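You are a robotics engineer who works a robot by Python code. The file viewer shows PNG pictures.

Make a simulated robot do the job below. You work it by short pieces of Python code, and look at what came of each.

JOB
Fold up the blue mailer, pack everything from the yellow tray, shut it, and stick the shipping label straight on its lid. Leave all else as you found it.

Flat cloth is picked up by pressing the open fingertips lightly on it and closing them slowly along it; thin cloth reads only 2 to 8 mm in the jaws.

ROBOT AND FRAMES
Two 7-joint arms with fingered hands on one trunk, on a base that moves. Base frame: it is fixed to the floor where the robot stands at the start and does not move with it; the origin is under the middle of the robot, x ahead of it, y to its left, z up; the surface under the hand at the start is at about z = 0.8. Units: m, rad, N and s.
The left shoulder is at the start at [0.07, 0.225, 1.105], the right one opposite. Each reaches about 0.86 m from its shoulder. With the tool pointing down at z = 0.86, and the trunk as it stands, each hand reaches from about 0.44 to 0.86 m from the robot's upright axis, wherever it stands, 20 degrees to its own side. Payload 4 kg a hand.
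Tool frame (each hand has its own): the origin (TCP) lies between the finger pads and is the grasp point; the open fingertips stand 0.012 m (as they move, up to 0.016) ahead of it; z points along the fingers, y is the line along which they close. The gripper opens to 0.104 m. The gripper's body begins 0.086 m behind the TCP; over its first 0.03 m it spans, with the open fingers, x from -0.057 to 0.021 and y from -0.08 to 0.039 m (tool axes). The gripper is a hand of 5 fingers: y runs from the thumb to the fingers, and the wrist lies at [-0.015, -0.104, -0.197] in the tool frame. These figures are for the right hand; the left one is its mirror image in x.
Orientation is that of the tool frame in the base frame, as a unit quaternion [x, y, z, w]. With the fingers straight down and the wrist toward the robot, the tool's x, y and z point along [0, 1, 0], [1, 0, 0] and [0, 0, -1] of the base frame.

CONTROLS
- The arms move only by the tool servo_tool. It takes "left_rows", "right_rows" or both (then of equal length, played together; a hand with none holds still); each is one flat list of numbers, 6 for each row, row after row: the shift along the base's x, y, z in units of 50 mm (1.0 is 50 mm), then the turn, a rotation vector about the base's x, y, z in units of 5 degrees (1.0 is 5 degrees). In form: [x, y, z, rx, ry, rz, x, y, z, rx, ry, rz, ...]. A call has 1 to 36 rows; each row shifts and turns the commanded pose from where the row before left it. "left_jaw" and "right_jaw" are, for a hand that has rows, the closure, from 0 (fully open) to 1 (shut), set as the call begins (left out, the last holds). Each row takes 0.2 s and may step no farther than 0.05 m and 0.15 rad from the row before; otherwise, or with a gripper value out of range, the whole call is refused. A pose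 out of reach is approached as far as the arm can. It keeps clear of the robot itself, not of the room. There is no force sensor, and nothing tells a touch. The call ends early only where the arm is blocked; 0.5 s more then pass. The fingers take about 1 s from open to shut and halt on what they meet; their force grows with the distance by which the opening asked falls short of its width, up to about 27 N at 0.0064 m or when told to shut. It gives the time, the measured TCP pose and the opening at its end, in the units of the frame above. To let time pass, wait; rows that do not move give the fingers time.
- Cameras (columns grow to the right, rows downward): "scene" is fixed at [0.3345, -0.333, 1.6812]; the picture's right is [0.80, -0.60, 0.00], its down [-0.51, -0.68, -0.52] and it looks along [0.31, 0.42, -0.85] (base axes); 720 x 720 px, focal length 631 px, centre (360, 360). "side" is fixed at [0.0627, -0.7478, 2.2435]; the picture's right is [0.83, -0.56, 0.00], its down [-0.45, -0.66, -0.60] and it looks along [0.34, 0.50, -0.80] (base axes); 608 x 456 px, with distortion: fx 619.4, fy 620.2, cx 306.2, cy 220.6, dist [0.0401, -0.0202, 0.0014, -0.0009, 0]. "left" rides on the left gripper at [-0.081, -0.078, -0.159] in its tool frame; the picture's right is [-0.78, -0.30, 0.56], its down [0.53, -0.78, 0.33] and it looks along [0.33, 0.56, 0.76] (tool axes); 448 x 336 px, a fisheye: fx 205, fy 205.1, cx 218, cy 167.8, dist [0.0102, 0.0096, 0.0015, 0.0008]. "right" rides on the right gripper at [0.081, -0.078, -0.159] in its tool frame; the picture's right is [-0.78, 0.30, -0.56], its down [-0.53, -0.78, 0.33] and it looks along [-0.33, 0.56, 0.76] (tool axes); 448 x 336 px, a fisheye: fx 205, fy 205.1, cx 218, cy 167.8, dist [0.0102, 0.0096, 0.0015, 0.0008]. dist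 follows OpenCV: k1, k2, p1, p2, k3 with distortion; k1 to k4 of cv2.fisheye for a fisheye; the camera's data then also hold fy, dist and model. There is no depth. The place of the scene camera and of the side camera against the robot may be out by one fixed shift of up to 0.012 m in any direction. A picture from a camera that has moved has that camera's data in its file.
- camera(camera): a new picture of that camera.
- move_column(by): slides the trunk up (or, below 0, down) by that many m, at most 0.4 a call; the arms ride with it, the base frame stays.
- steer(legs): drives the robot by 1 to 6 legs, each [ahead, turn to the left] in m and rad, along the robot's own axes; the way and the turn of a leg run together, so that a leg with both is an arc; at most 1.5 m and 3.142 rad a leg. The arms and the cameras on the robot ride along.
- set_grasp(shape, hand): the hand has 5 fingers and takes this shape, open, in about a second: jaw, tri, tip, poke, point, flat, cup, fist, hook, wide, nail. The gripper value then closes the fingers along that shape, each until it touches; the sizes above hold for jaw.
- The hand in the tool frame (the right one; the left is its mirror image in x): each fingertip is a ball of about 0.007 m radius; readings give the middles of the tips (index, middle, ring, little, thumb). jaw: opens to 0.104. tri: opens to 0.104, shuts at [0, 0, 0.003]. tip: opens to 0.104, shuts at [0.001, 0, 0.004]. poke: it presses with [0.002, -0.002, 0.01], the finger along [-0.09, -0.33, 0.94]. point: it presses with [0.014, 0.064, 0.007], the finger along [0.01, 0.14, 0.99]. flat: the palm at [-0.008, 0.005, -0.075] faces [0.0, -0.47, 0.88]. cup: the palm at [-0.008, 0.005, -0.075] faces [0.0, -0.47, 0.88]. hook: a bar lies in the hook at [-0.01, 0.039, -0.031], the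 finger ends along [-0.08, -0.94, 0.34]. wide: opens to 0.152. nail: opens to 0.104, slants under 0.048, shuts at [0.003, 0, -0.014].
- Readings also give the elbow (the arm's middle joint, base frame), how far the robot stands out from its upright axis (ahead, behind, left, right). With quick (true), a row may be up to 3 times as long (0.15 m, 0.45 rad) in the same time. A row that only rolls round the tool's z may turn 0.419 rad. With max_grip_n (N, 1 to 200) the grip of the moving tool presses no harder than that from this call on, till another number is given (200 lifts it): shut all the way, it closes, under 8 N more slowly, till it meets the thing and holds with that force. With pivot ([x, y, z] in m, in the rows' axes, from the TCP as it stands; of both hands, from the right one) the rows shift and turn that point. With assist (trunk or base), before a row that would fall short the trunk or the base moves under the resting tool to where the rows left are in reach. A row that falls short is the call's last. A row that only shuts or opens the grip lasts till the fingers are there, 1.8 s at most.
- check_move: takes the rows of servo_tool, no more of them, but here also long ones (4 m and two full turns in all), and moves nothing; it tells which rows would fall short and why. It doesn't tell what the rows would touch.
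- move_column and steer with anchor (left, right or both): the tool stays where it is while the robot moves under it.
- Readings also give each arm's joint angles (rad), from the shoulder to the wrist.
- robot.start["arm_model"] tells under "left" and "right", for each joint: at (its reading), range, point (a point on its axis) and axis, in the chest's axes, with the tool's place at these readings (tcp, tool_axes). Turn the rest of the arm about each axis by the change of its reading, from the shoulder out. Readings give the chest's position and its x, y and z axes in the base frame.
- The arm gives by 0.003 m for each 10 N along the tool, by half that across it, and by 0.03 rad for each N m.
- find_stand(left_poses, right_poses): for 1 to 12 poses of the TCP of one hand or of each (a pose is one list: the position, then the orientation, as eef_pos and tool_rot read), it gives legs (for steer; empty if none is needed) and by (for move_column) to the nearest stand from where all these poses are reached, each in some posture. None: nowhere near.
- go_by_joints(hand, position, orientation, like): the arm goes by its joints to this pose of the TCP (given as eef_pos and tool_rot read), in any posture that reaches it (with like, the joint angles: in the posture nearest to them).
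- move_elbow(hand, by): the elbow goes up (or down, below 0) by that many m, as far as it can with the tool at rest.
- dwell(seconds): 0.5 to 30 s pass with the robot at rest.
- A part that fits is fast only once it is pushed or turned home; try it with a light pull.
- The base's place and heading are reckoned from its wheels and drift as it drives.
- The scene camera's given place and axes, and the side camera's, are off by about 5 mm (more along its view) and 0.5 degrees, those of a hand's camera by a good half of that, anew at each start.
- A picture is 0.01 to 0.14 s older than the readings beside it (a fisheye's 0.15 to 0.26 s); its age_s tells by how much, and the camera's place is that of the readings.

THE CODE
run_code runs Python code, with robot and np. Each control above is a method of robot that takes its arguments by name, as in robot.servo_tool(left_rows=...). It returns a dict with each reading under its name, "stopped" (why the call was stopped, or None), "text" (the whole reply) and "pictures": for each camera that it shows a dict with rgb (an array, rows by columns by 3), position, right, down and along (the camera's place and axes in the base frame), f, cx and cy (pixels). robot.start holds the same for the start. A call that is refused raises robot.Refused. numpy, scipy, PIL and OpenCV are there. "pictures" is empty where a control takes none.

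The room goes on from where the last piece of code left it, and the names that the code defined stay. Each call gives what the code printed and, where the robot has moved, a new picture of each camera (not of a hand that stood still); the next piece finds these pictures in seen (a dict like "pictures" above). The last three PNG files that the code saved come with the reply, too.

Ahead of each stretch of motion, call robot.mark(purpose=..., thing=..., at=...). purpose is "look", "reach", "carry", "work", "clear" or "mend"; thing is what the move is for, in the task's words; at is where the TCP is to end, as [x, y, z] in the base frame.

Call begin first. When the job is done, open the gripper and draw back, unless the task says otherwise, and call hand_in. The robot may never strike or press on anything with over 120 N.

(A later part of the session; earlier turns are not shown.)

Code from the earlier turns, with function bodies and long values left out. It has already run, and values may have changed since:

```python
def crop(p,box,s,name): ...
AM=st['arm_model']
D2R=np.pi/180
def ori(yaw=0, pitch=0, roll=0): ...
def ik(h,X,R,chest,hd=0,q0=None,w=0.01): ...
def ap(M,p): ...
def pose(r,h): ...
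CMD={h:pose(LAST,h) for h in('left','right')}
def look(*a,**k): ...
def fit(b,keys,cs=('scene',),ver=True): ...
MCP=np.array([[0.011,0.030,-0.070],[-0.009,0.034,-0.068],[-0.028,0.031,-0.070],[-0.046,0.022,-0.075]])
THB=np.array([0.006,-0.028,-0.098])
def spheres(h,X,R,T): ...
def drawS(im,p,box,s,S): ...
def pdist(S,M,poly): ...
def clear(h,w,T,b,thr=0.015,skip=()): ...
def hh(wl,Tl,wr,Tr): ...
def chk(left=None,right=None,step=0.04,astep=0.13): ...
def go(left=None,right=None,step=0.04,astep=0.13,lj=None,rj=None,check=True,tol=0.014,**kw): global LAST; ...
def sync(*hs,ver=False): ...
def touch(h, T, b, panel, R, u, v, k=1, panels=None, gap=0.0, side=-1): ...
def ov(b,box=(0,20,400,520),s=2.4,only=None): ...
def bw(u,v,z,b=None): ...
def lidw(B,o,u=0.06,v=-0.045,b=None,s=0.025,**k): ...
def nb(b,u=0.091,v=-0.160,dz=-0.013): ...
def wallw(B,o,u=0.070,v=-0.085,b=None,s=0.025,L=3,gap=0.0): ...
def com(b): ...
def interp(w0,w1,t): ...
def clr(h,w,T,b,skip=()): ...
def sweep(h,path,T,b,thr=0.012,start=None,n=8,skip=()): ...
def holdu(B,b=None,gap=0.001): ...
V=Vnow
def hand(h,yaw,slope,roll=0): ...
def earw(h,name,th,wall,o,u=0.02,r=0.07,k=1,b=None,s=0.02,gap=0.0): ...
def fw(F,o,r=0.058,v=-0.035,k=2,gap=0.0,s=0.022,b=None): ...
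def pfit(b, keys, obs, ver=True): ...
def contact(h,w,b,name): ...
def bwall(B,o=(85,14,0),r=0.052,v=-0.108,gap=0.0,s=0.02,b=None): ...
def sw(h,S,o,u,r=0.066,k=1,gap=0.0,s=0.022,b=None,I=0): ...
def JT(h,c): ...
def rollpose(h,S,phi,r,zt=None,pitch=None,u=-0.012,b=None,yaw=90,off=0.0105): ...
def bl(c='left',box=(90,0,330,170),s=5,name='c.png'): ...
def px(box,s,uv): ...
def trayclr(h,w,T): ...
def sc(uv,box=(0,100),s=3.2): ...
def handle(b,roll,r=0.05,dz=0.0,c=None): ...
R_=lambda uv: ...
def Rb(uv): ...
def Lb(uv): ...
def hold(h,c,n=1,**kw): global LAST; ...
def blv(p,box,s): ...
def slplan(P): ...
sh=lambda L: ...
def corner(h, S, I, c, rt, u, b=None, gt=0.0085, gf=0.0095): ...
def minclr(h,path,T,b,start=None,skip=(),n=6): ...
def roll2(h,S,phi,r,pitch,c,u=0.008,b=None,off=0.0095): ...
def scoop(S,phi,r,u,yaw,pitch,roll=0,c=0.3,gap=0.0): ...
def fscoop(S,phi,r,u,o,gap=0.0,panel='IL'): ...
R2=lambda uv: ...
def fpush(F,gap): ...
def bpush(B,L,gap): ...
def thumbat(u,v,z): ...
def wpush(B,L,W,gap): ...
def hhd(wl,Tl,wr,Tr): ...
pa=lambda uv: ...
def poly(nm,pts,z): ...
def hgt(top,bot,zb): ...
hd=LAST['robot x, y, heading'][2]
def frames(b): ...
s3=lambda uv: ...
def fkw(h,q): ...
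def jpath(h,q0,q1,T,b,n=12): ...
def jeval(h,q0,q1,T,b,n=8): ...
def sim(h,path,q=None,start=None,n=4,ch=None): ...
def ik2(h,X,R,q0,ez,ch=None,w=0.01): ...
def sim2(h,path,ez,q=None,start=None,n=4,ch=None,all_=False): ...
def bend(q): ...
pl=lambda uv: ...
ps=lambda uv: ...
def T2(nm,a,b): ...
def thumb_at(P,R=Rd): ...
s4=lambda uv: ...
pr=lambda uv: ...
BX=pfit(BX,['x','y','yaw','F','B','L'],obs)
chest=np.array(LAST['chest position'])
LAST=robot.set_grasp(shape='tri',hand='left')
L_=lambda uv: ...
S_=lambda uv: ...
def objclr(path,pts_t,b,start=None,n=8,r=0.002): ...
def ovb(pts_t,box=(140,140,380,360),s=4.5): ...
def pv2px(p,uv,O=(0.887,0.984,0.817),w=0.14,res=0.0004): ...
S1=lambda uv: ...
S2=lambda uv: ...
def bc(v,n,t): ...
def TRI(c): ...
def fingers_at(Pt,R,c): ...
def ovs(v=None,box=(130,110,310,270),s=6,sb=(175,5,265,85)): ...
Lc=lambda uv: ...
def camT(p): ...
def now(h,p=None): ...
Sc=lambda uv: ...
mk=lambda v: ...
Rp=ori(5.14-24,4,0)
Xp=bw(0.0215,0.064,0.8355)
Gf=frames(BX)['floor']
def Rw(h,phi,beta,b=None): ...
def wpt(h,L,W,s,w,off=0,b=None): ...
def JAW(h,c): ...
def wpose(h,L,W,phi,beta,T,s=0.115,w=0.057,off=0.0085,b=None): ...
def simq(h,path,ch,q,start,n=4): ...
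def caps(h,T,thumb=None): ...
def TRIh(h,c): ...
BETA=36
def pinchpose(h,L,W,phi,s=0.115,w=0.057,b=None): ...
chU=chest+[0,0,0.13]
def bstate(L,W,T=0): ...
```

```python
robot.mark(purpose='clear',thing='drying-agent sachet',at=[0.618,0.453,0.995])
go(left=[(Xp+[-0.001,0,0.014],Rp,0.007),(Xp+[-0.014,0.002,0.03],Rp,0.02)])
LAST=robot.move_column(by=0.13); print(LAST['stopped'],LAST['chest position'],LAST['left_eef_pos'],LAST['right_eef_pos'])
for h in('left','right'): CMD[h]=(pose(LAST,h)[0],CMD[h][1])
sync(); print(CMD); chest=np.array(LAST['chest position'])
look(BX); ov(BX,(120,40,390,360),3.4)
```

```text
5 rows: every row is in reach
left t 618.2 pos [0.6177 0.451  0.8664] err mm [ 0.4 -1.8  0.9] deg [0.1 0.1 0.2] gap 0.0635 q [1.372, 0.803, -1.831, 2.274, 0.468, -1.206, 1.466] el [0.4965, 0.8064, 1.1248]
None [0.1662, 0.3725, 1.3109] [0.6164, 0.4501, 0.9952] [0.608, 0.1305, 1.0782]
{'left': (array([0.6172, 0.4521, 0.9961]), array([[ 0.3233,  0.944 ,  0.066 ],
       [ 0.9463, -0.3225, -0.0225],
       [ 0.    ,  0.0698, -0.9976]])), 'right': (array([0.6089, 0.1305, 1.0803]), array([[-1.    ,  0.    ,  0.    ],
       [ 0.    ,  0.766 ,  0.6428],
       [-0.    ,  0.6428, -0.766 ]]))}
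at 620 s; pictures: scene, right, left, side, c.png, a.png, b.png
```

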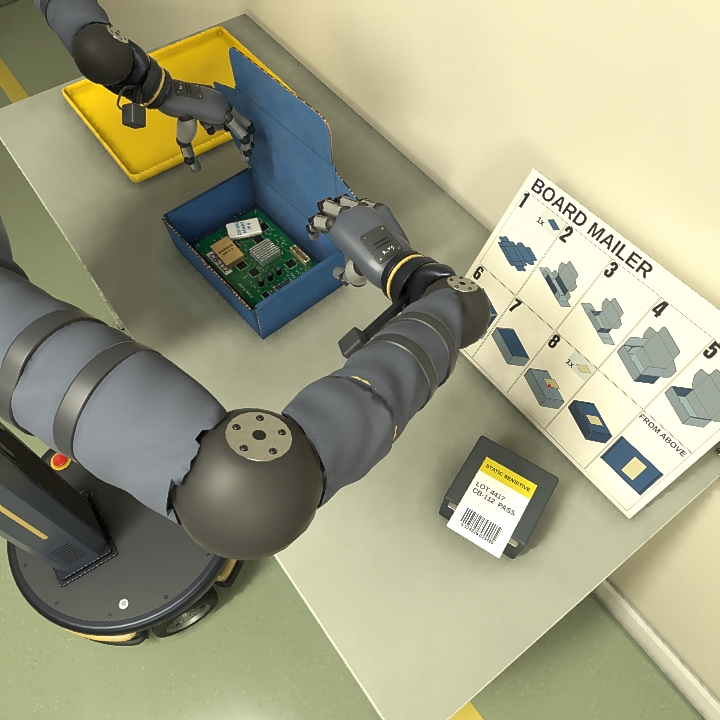

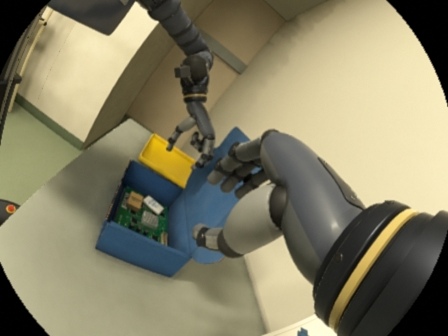

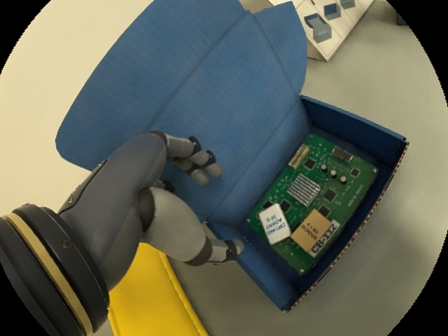

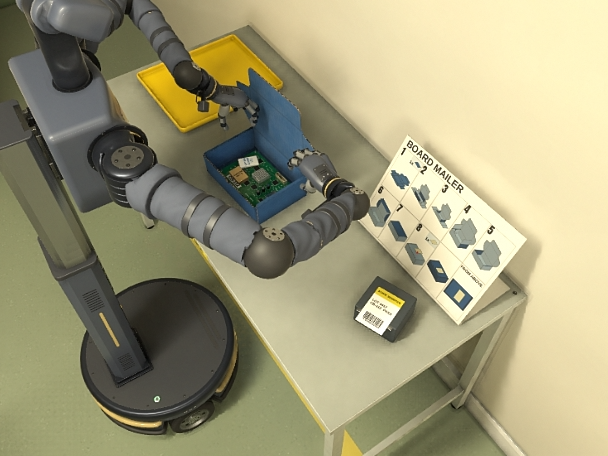

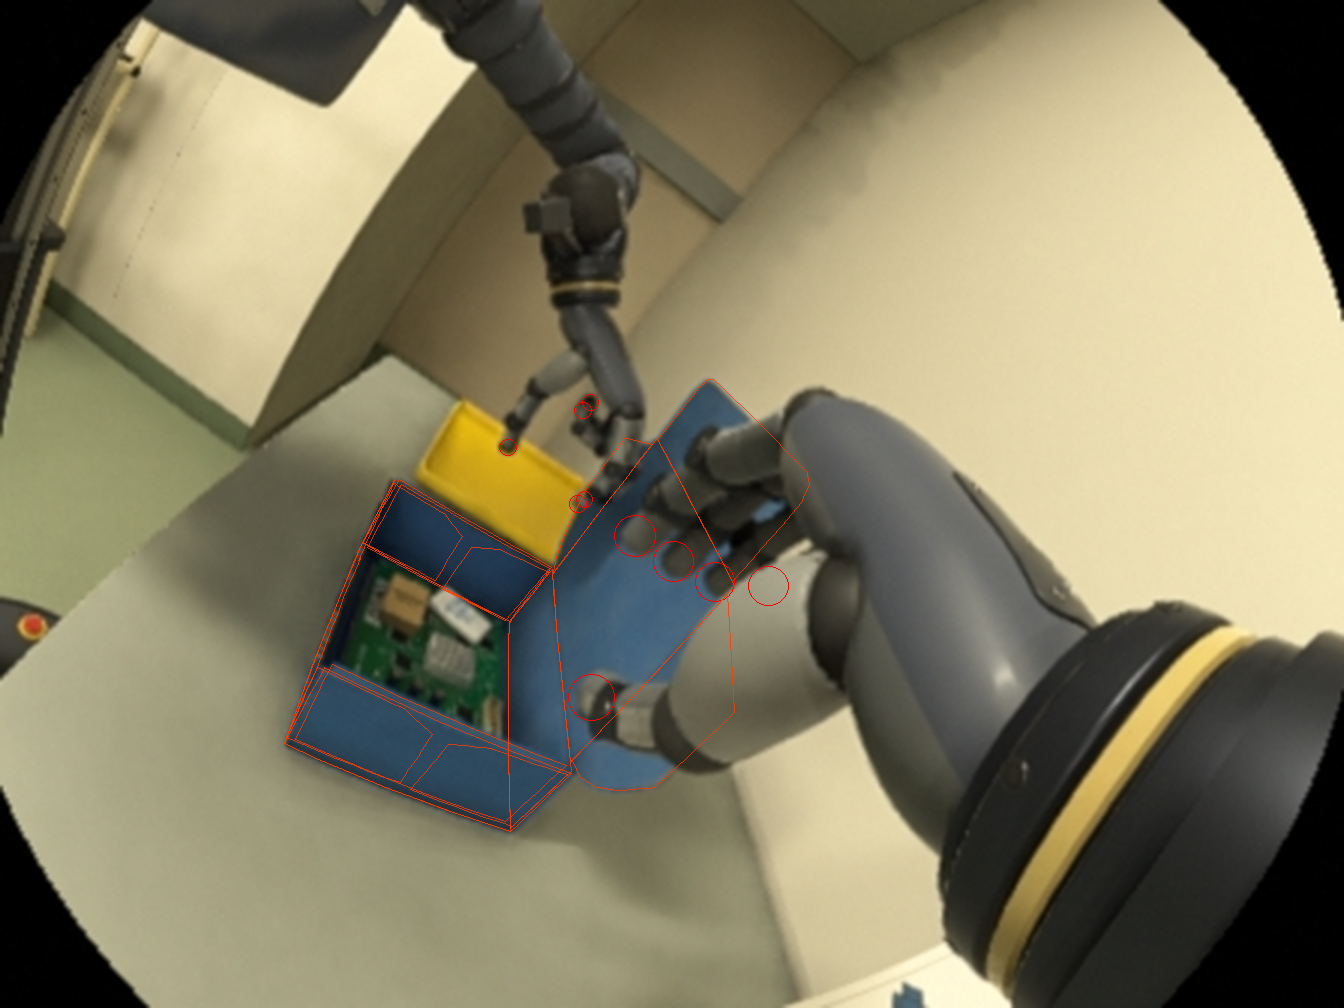

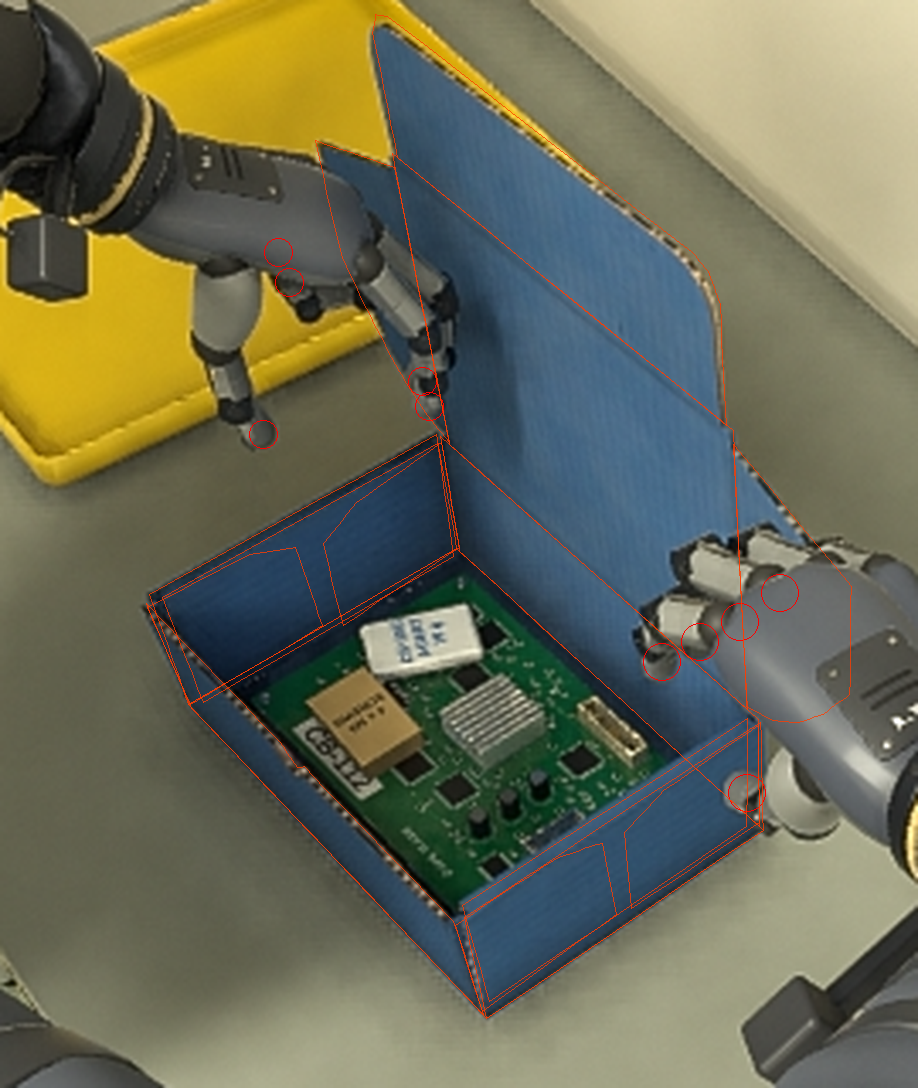

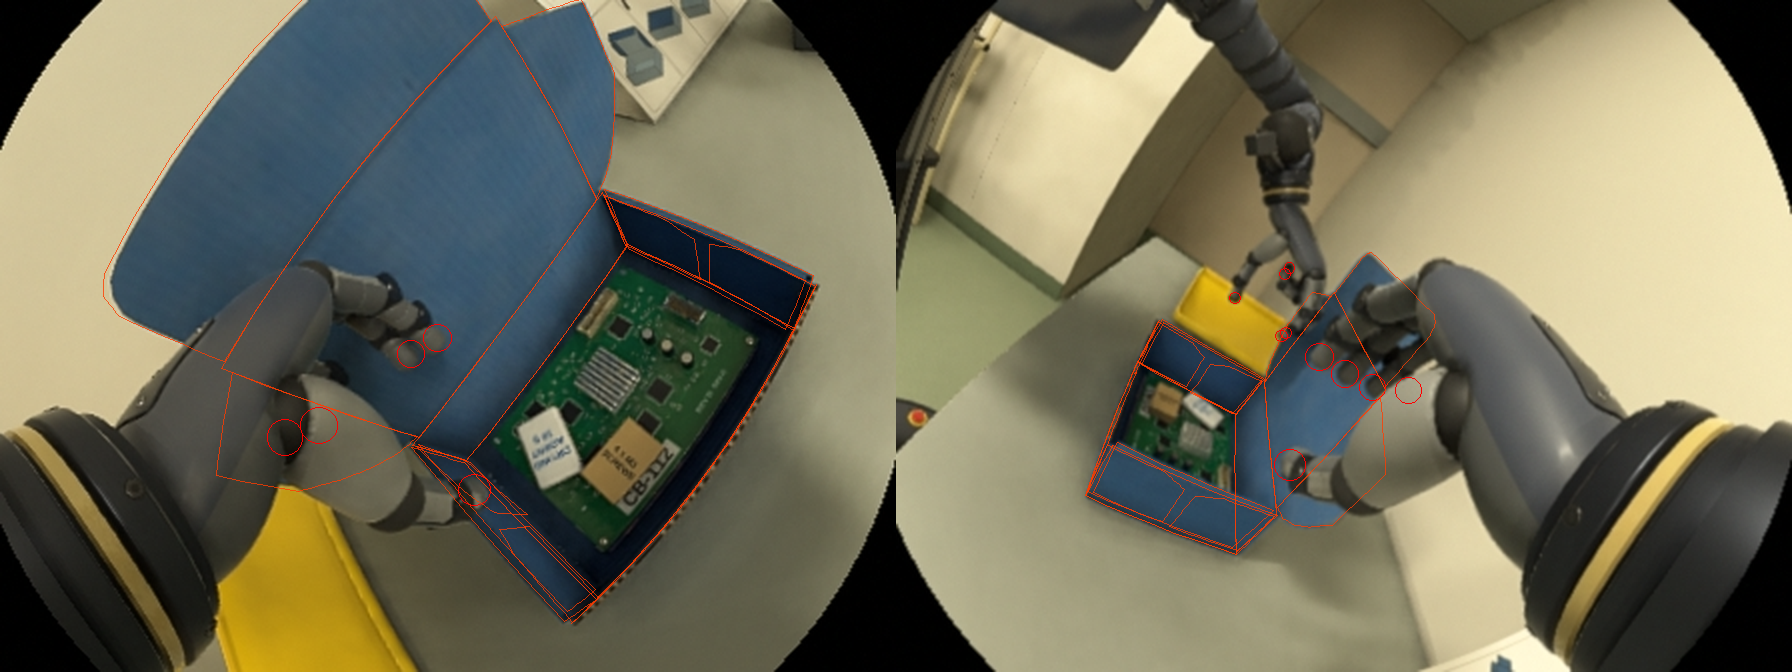

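```python
BETA=40
def wposeI(h,L,W,phi,T,s=0.12,w=0.057,off=0.0085,b=None):
    R=Rw(h,phi,BETA,b); return (wpt(h,L,W,s,w,off,b)-R@np.array(T)[0],R)
PL={}
for h in('left','right'):
    g=pinchpose(h,1.65,0,10); pre=(g[0]-g[1][:,2]*0.055,g[1])
    if h=='left': app=[(np.array([0.612,0.56,1.015]),ori(-3,2,-25)),(pre[0]+[-0.035,0.008,0],Rw(h,13,BETA+3)),pre,g]
    else: app=[(pre[0]+[-0.035,-0.01,0.012],Rw(h,4,BETA)),pre,g]
    sweep(h,app,TRIh(h,0.6),BX,0.02)
    s1=[pinchpose(h,1.65,W,ph) for W,ph in[(20,17),(40,24),(60,30)]]
    sts=[(1.65,60),(1.65,80),(1.65,96),(15,96),(30,95),(45,93)]
    s2=[wposeI(h,L,W,30,TRIh(h,0.72)) for L,W in sts]
    PL[h]=(app,s1,s2)
    for q,e,el in simq(h,app+s1+s2[2::3],chest,LAST[h+'_joint angles'],CMD[h]): print(np.round(q,2),round(e*1e3,1),np.round(el,2))
    chk(**{h:app}); chk(**{h:app+s1+s2})
```

```text
l 0 [0.612 0.56  1.015] L:f1 15i@0.5 | WL:f1 12i@0.9
l 1 [0.641 0.624 1.037] WL:f1 13i@0.1
l 2 [0.676 0.616 1.037] 
l 3 [0.687 0.575 1.002] WL:f1 17o@0.8
[ 1.31  1.35 -1.79  2.31  0.57 -0.65  1.56] 0.0 [0.35 0.91 1.28]
[ 1.19  1.55 -1.75  2.21  0.16 -0.32  2.27] 0.0 [0.28 0.92 1.3 ]
[ 1.24  1.45 -1.76  2.07  0.26 -0.21  2.2 ] 0.0 [0.31 0.92 1.29]
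[ 1.04  1.3  -1.63  2.03 -0.01 -0.31  2.43] 0.0 [0.35 0.9  1.26]
[ 0.94  1.32 -1.58  2.15 -0.14 -0.53  2.58] 0.0 [0.34 0.9  1.25]
[ 0.88  1.28 -1.57  2.26 -0.2  -0.78  2.66] 0.0 [0.35 0.9  1.24]
[ 0.84  1.2  -1.57  2.33 -0.23 -1.02  2.7 ] 0.0 [0.36 0.89 1.22]
[ 0.79  1.1  -1.6   2.39 -0.28 -1.18  2.7 ] 0.0 [0.38 0.87 1.19]
[ 0.57  1.04 -1.72  2.3  -0.64 -1.24  2.85] 0.0 [0.35 0.86 1.15]
11 rows: every row is in reach
20 rows: every row is in reach
r 0 [0.681 0.159 1.049] 
r 1 [0.716 0.169 1.037] 
r 2 [0.72  0.211 1.002] WR:f1 17o@0.8
[ 1.83  1.11 -2.39  1.88  0.34  0.12  2.2 ] 0.0 [ 0.37 -0.15  1.34]
[ 1.64  1.07 -2.17  1.82  0.37 -0.02  2.2 ] 0.0 [ 0.39 -0.14  1.31]
[ 1.37  0.99 -1.92  1.79  0.28 -0.12  2.2 ] 0.0 [ 0.4  -0.13  1.26]
[ 1.19  1.05 -1.74  1.93  0.15 -0.34  2.3 ] 0.0 [ 0.38 -0.14  1.24]
[ 1.07  1.06 -1.65  2.06  0.02 -0.57  2.43] 0.0 [ 0.37 -0.14  1.22]
[ 1.    1.02 -1.62  2.15 -0.05 -0.79  2.51] 0.0 [ 0.37 -0.13  1.21]
[ 0.95  0.97 -1.63  2.24 -0.13 -0.93  2.53] 0.0 [ 0.38 -0.12  1.19]
[ 0.7   0.99 -1.7   2.2  -0.51 -0.93  2.71] 0.0 [ 0.34 -0.13  1.16]
16 rows: every row is in reach
25 rows: every row is in reach
at 620 s; pictures: scene, side
```

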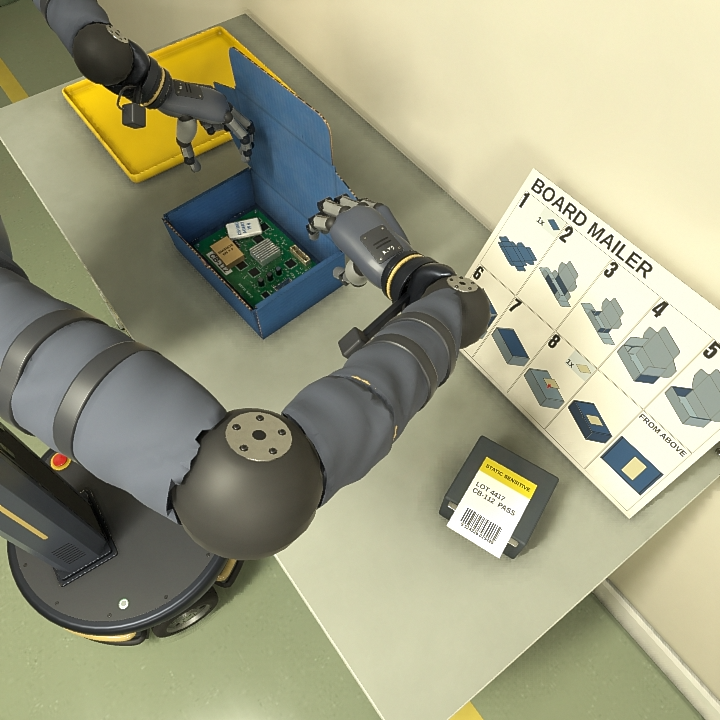

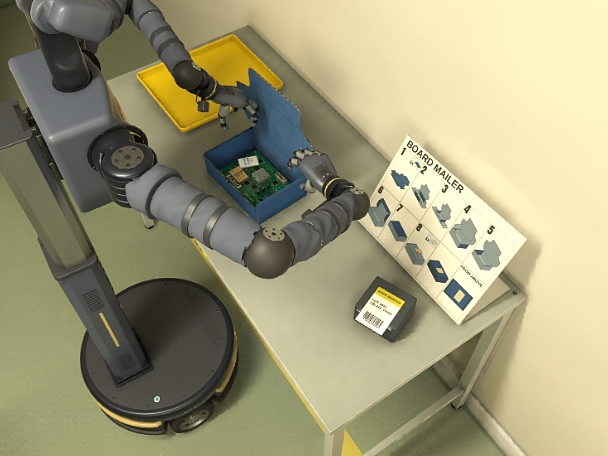

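```python
robot.mark(purpose='reach',thing="the two wings of the mailer's lid",at=[float(x) for x in PL['left'][0][-1][0]])
LAST=robot.set_grasp(shape='tri',hand='right'); print(LAST['right_fingertips'],LAST['right_eef_pos'])
appR=PL['right'][0]; appR=[interp(CMD['right'],appR[0],0.6)]+appR; appL=PL['left'][0]
appL=appL[:3]+[appL[3]+(0.02,)]; appR=appR[:3]+[appR[3]+(0.02,)]
go(left=appL,right=appR,lj=0.62,rj=0.62,astep=0.145)
look(BX); ov(BX,(120,20,420,360),3.2)
```

```text
[[0.008, 0.0562, 0.0033], [-0.0092, 0.0581, 0.0039], [-0.0244, -0.0079, -0.0519], [-0.0367, -0.0095, -0.0567], [0.0007, -0.0587, 0.0026]] [0.6108, 0.1292, 1.0812]
16 rows: every row is in reach
left t 626.5 pos [0.6872 0.5732 1.0018] err mm [ 0.1 -2.1 -0. ] deg [-0.   0.5  0.1] gap 0.0398 q [0.993, 1.302, -1.581, 2.028, 0.035, -0.318, 2.388] el [0.3524, 0.8985, 1.254]
right t 626.5 pos [0.7217 0.2114 1.0013] err mm [ 1.8  0.7 -0.5] deg [0.2 0.9 1.1] gap 0.0396 q [1.428, 0.958, -2.002, 1.761, 0.199, -0.087, 2.33] el [0.4107, -0.1248, 1.2728]
at 627 s; pictures: scene, right, left, side, c.png, a.png, b.png
```

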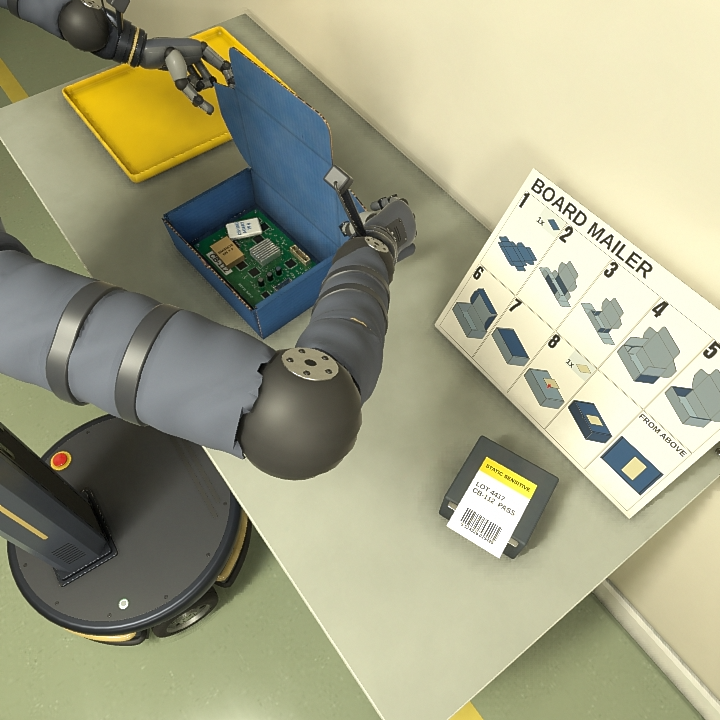

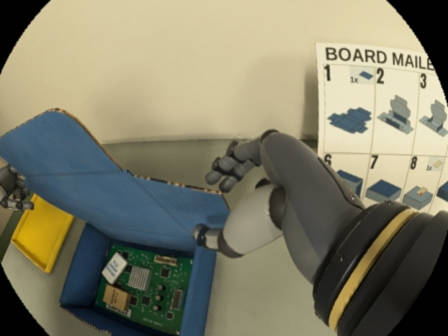

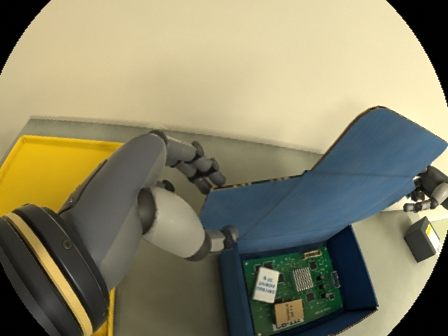

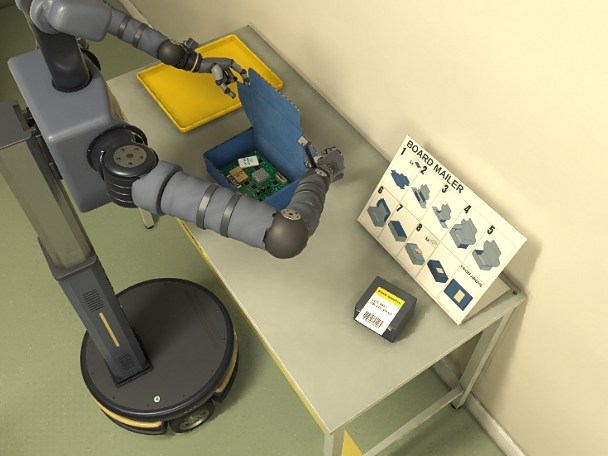

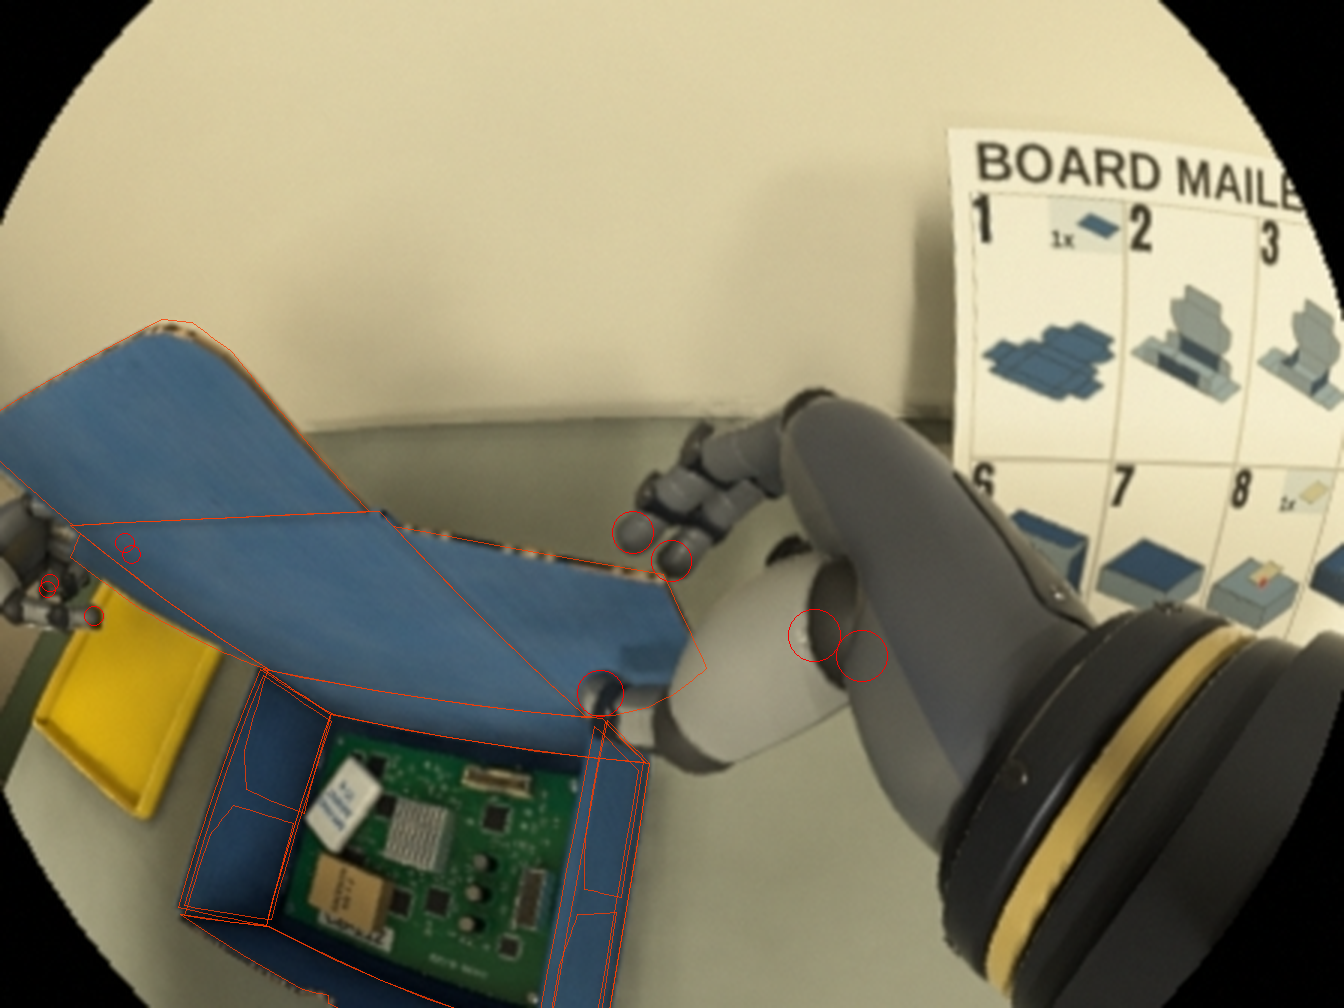

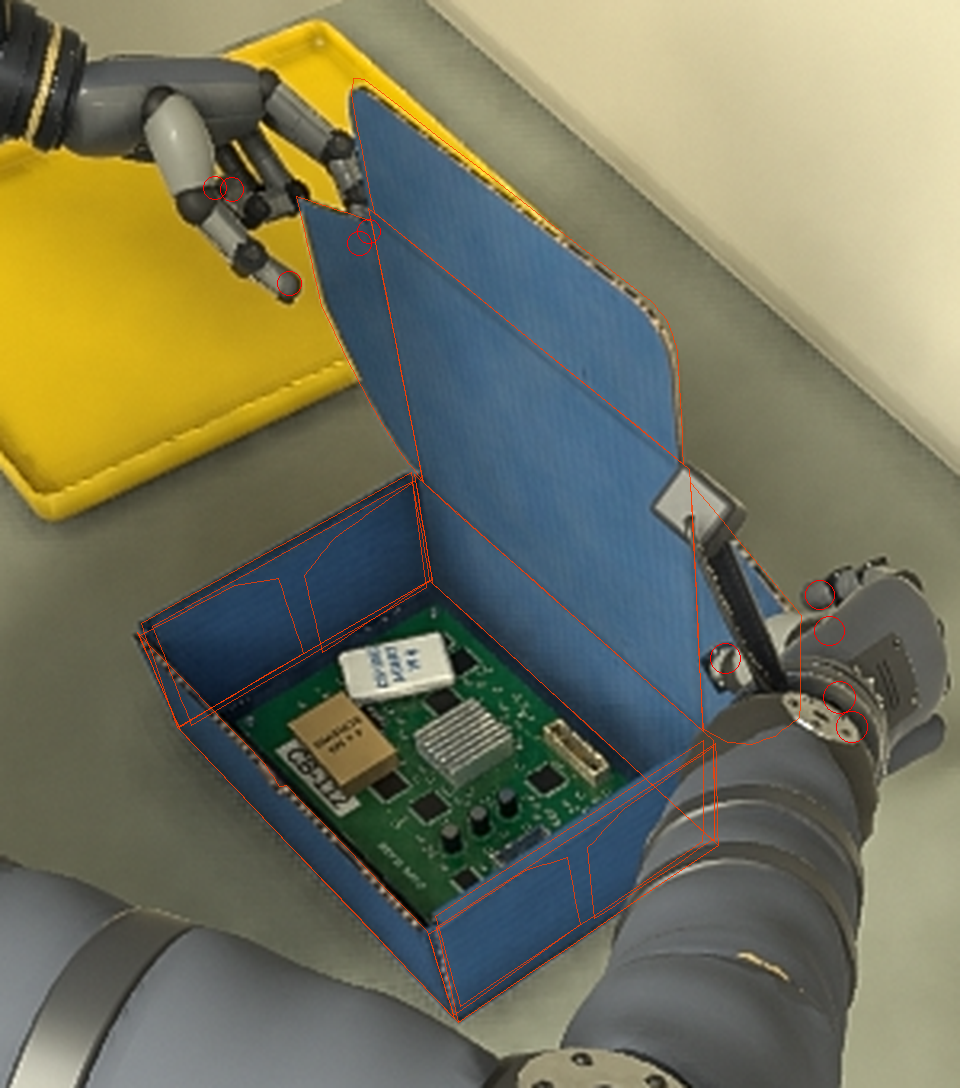

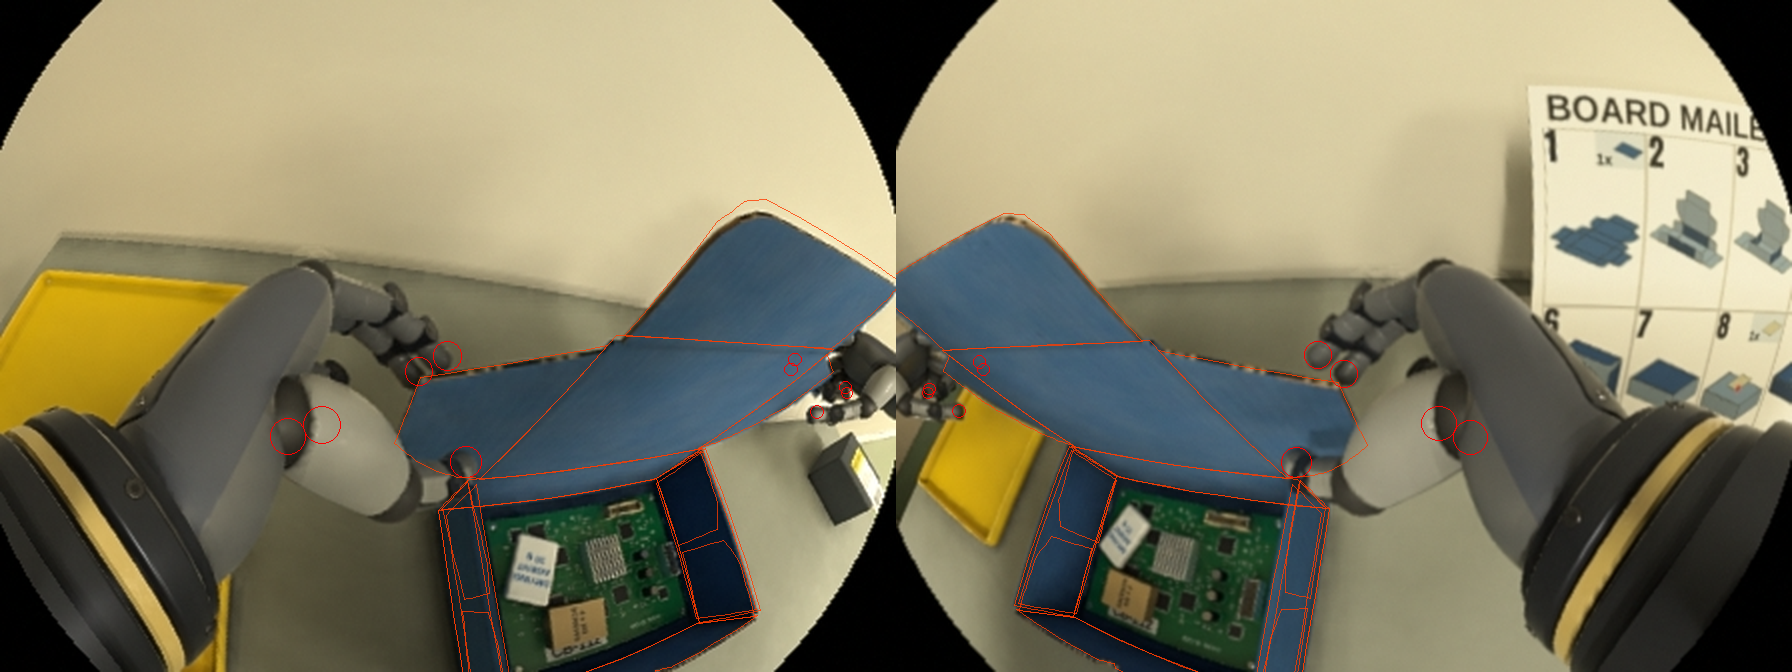

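```python
def hold2(cl,cr,n=1,**kw):
    global LAST
    LAST=robot.servo_tool(left_rows=[0.]*6*n,right_rows=[0.]*6*n,left_jaw=cl,right_jaw=cr,**kw)
    print('t',LAST['time_s'],LAST['stopped'],[ (LAST[h+'_finger_gap'],np.array(LAST[h+'_fingertips'])[[0,1,4]].tolist()) for h in('left','right')])
robot.mark(purpose='work',thing="fold the lid's two wings inward",at=[float(x) for x in PL['left'][2][2][0]])
hold2(1.0,1.0,1,max_grip_n=5)
go(left=PL['left'][1][:2],right=PL['right'][1][:2],step=0.008)
B1=bstate(1.65,40)
look(B1); ov(B1,(120,20,420,360),3.2); print(LAST['left_fingertips'],LAST['right_fingertips'])
```

```text
t 629.6 None [(0.0006, [[-0.0087, 0.0047, 0.0025], [0.0088, 0.006, 0.0042], [-0.0001, -0.0088, 0.0035]]), (0.0001, [[0.0097, 0.0025, 0.0045], [-0.0075, 0.0059, 0.0041], [0.0003, -0.0102, 0.0029]])]
6 rows: every row is in reach
left t 631.3 pos [0.6498 0.5592 1.001 ] err mm [-1.3  0.8 -0.2] deg [0.5 0.1 0.2] gap 0.0002 q [0.798, 1.288, -1.485, 2.26, -0.187, -0.78, 2.628] el [0.3417, 0.9019, 1.2366]
right t 631.3 pos [0.6836 0.2165 1.0006] err mm [ 2.1 -4.4 -0.6] deg [0.2 0.5 0.8] gap 0.0001 q [1.147, 1.058, -1.73, 2.039, 0.019, -0.527, 2.461] el [0.3732, -0.142, 1.2339]
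[[-0.0087, 0.0047, 0.0025], [0.0085, 0.0073, 0.0049], [0.0252, -0.0048, -0.0639], [0.0369, -0.0055, -0.069], [0.001, -0.008, 0.0026]] [[0.0097, 0.0025, 0.0045], [-0.0092, 0.0077, 0.0036], [-0.0247, -0.0048, -0.0651], [-0.0371, -0.0066, -0.0684], [-0.0008, -0.0091, 0.0026]]
at 631 s; pictures: scene, right, left, side, c.png, a.png, b.png
```

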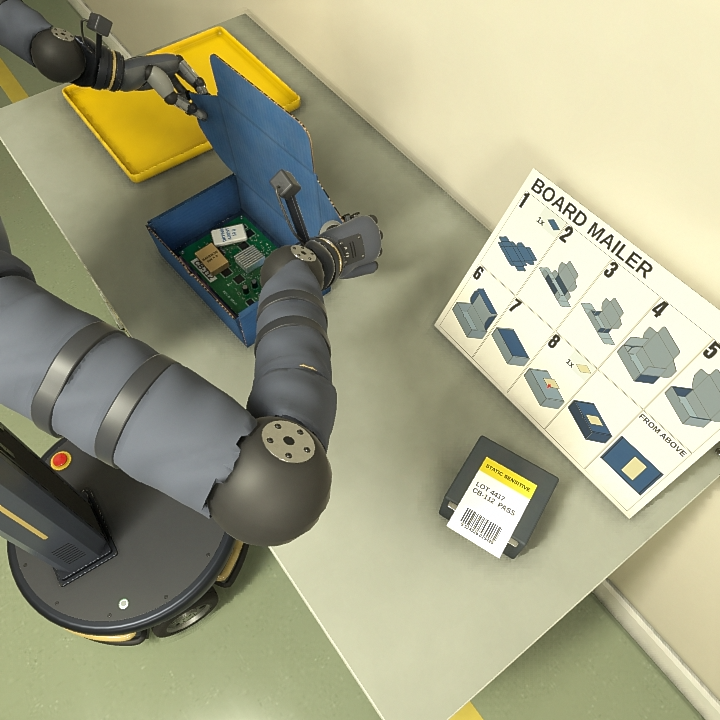

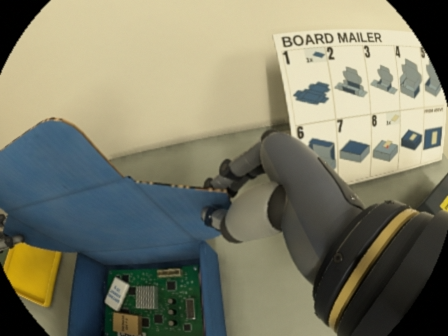

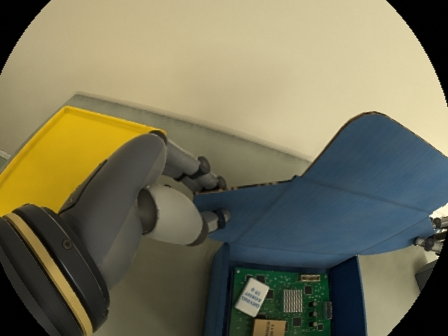

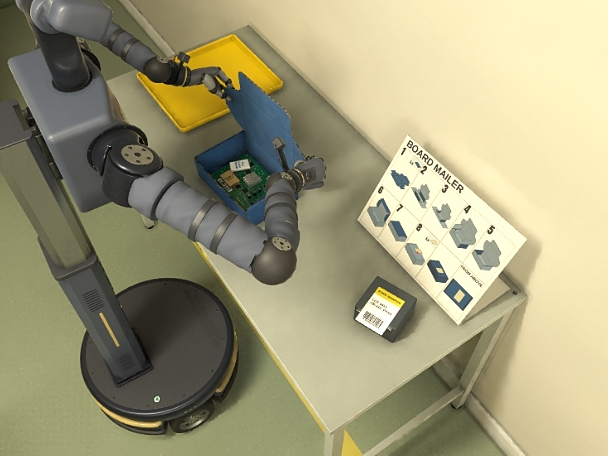

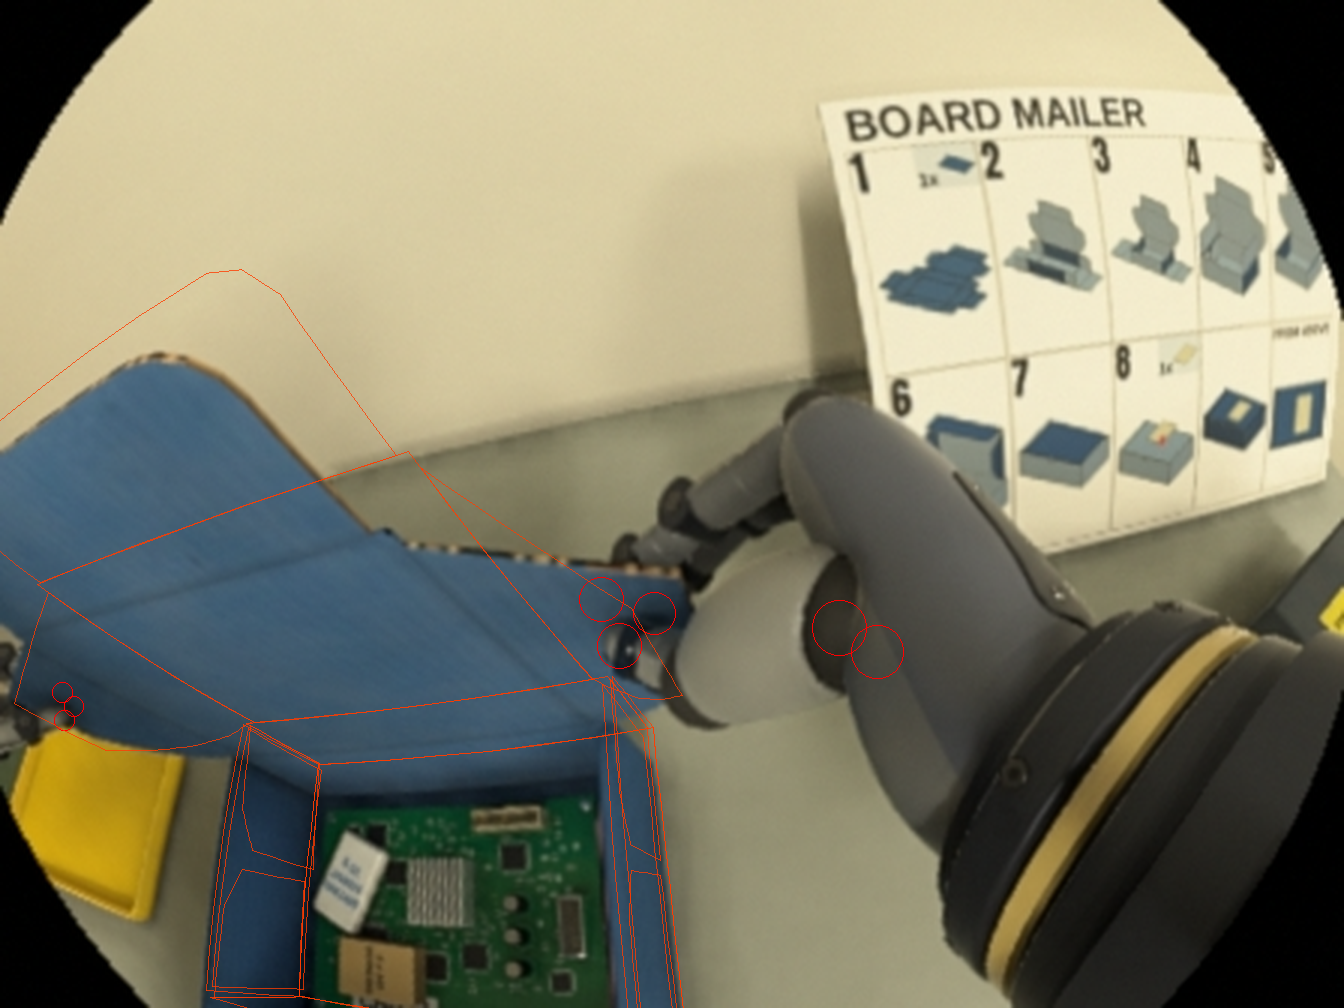

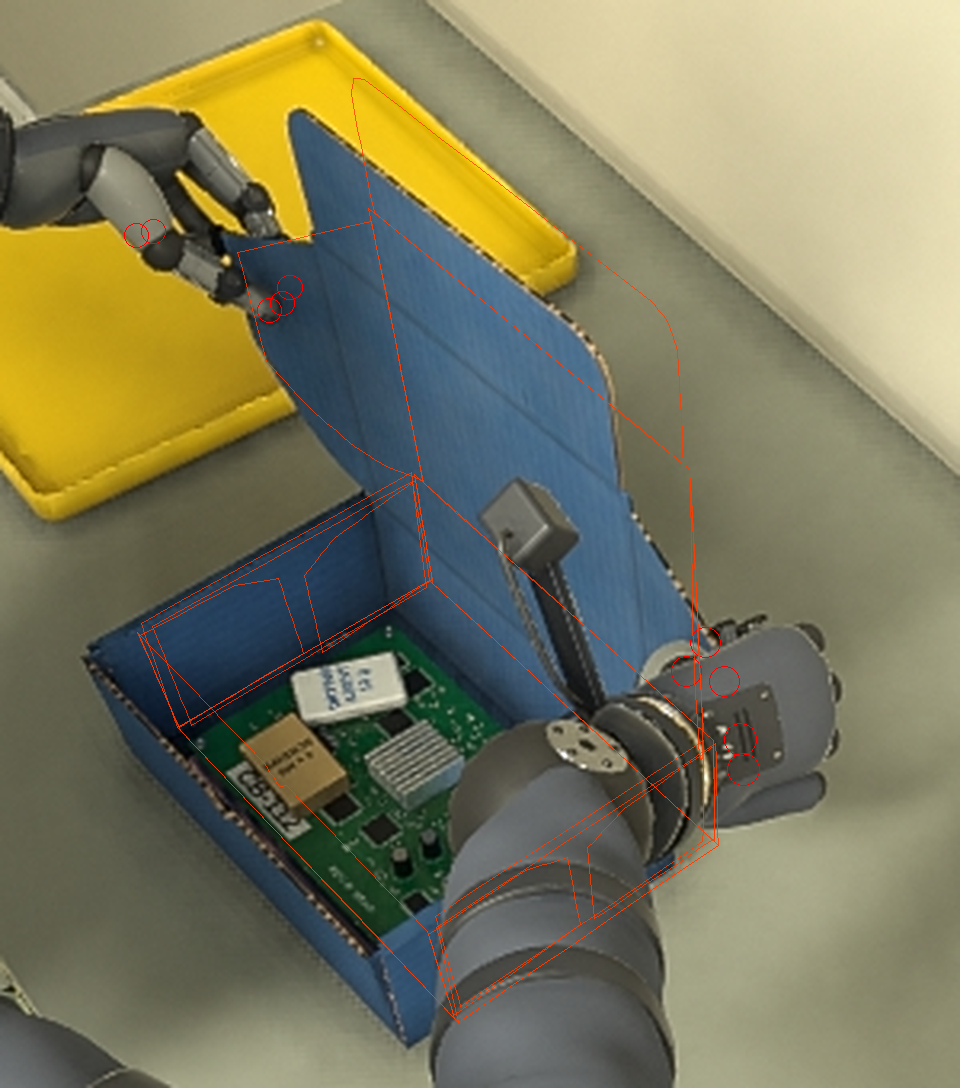

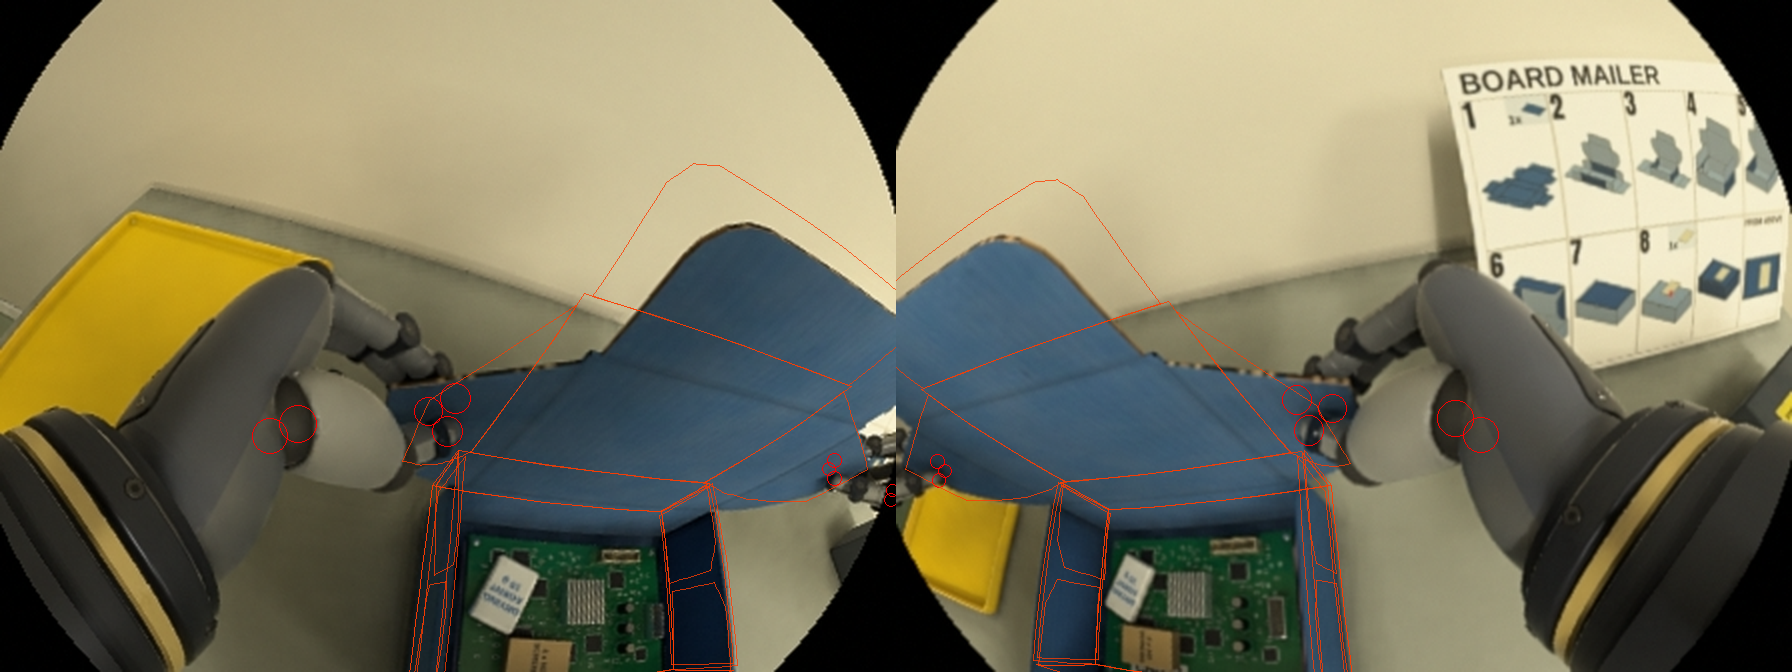

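```python
crop(V['left'],(160,90,448,336),4.5,'a.png'); crop(V['right'],(0,90,288,336),4.5,'b.png'); crop(V['scene'],(130,40,400,360),3.6,'c.png')
```

```text
at 631 s; pictures: a.png, b.png, c.png
```

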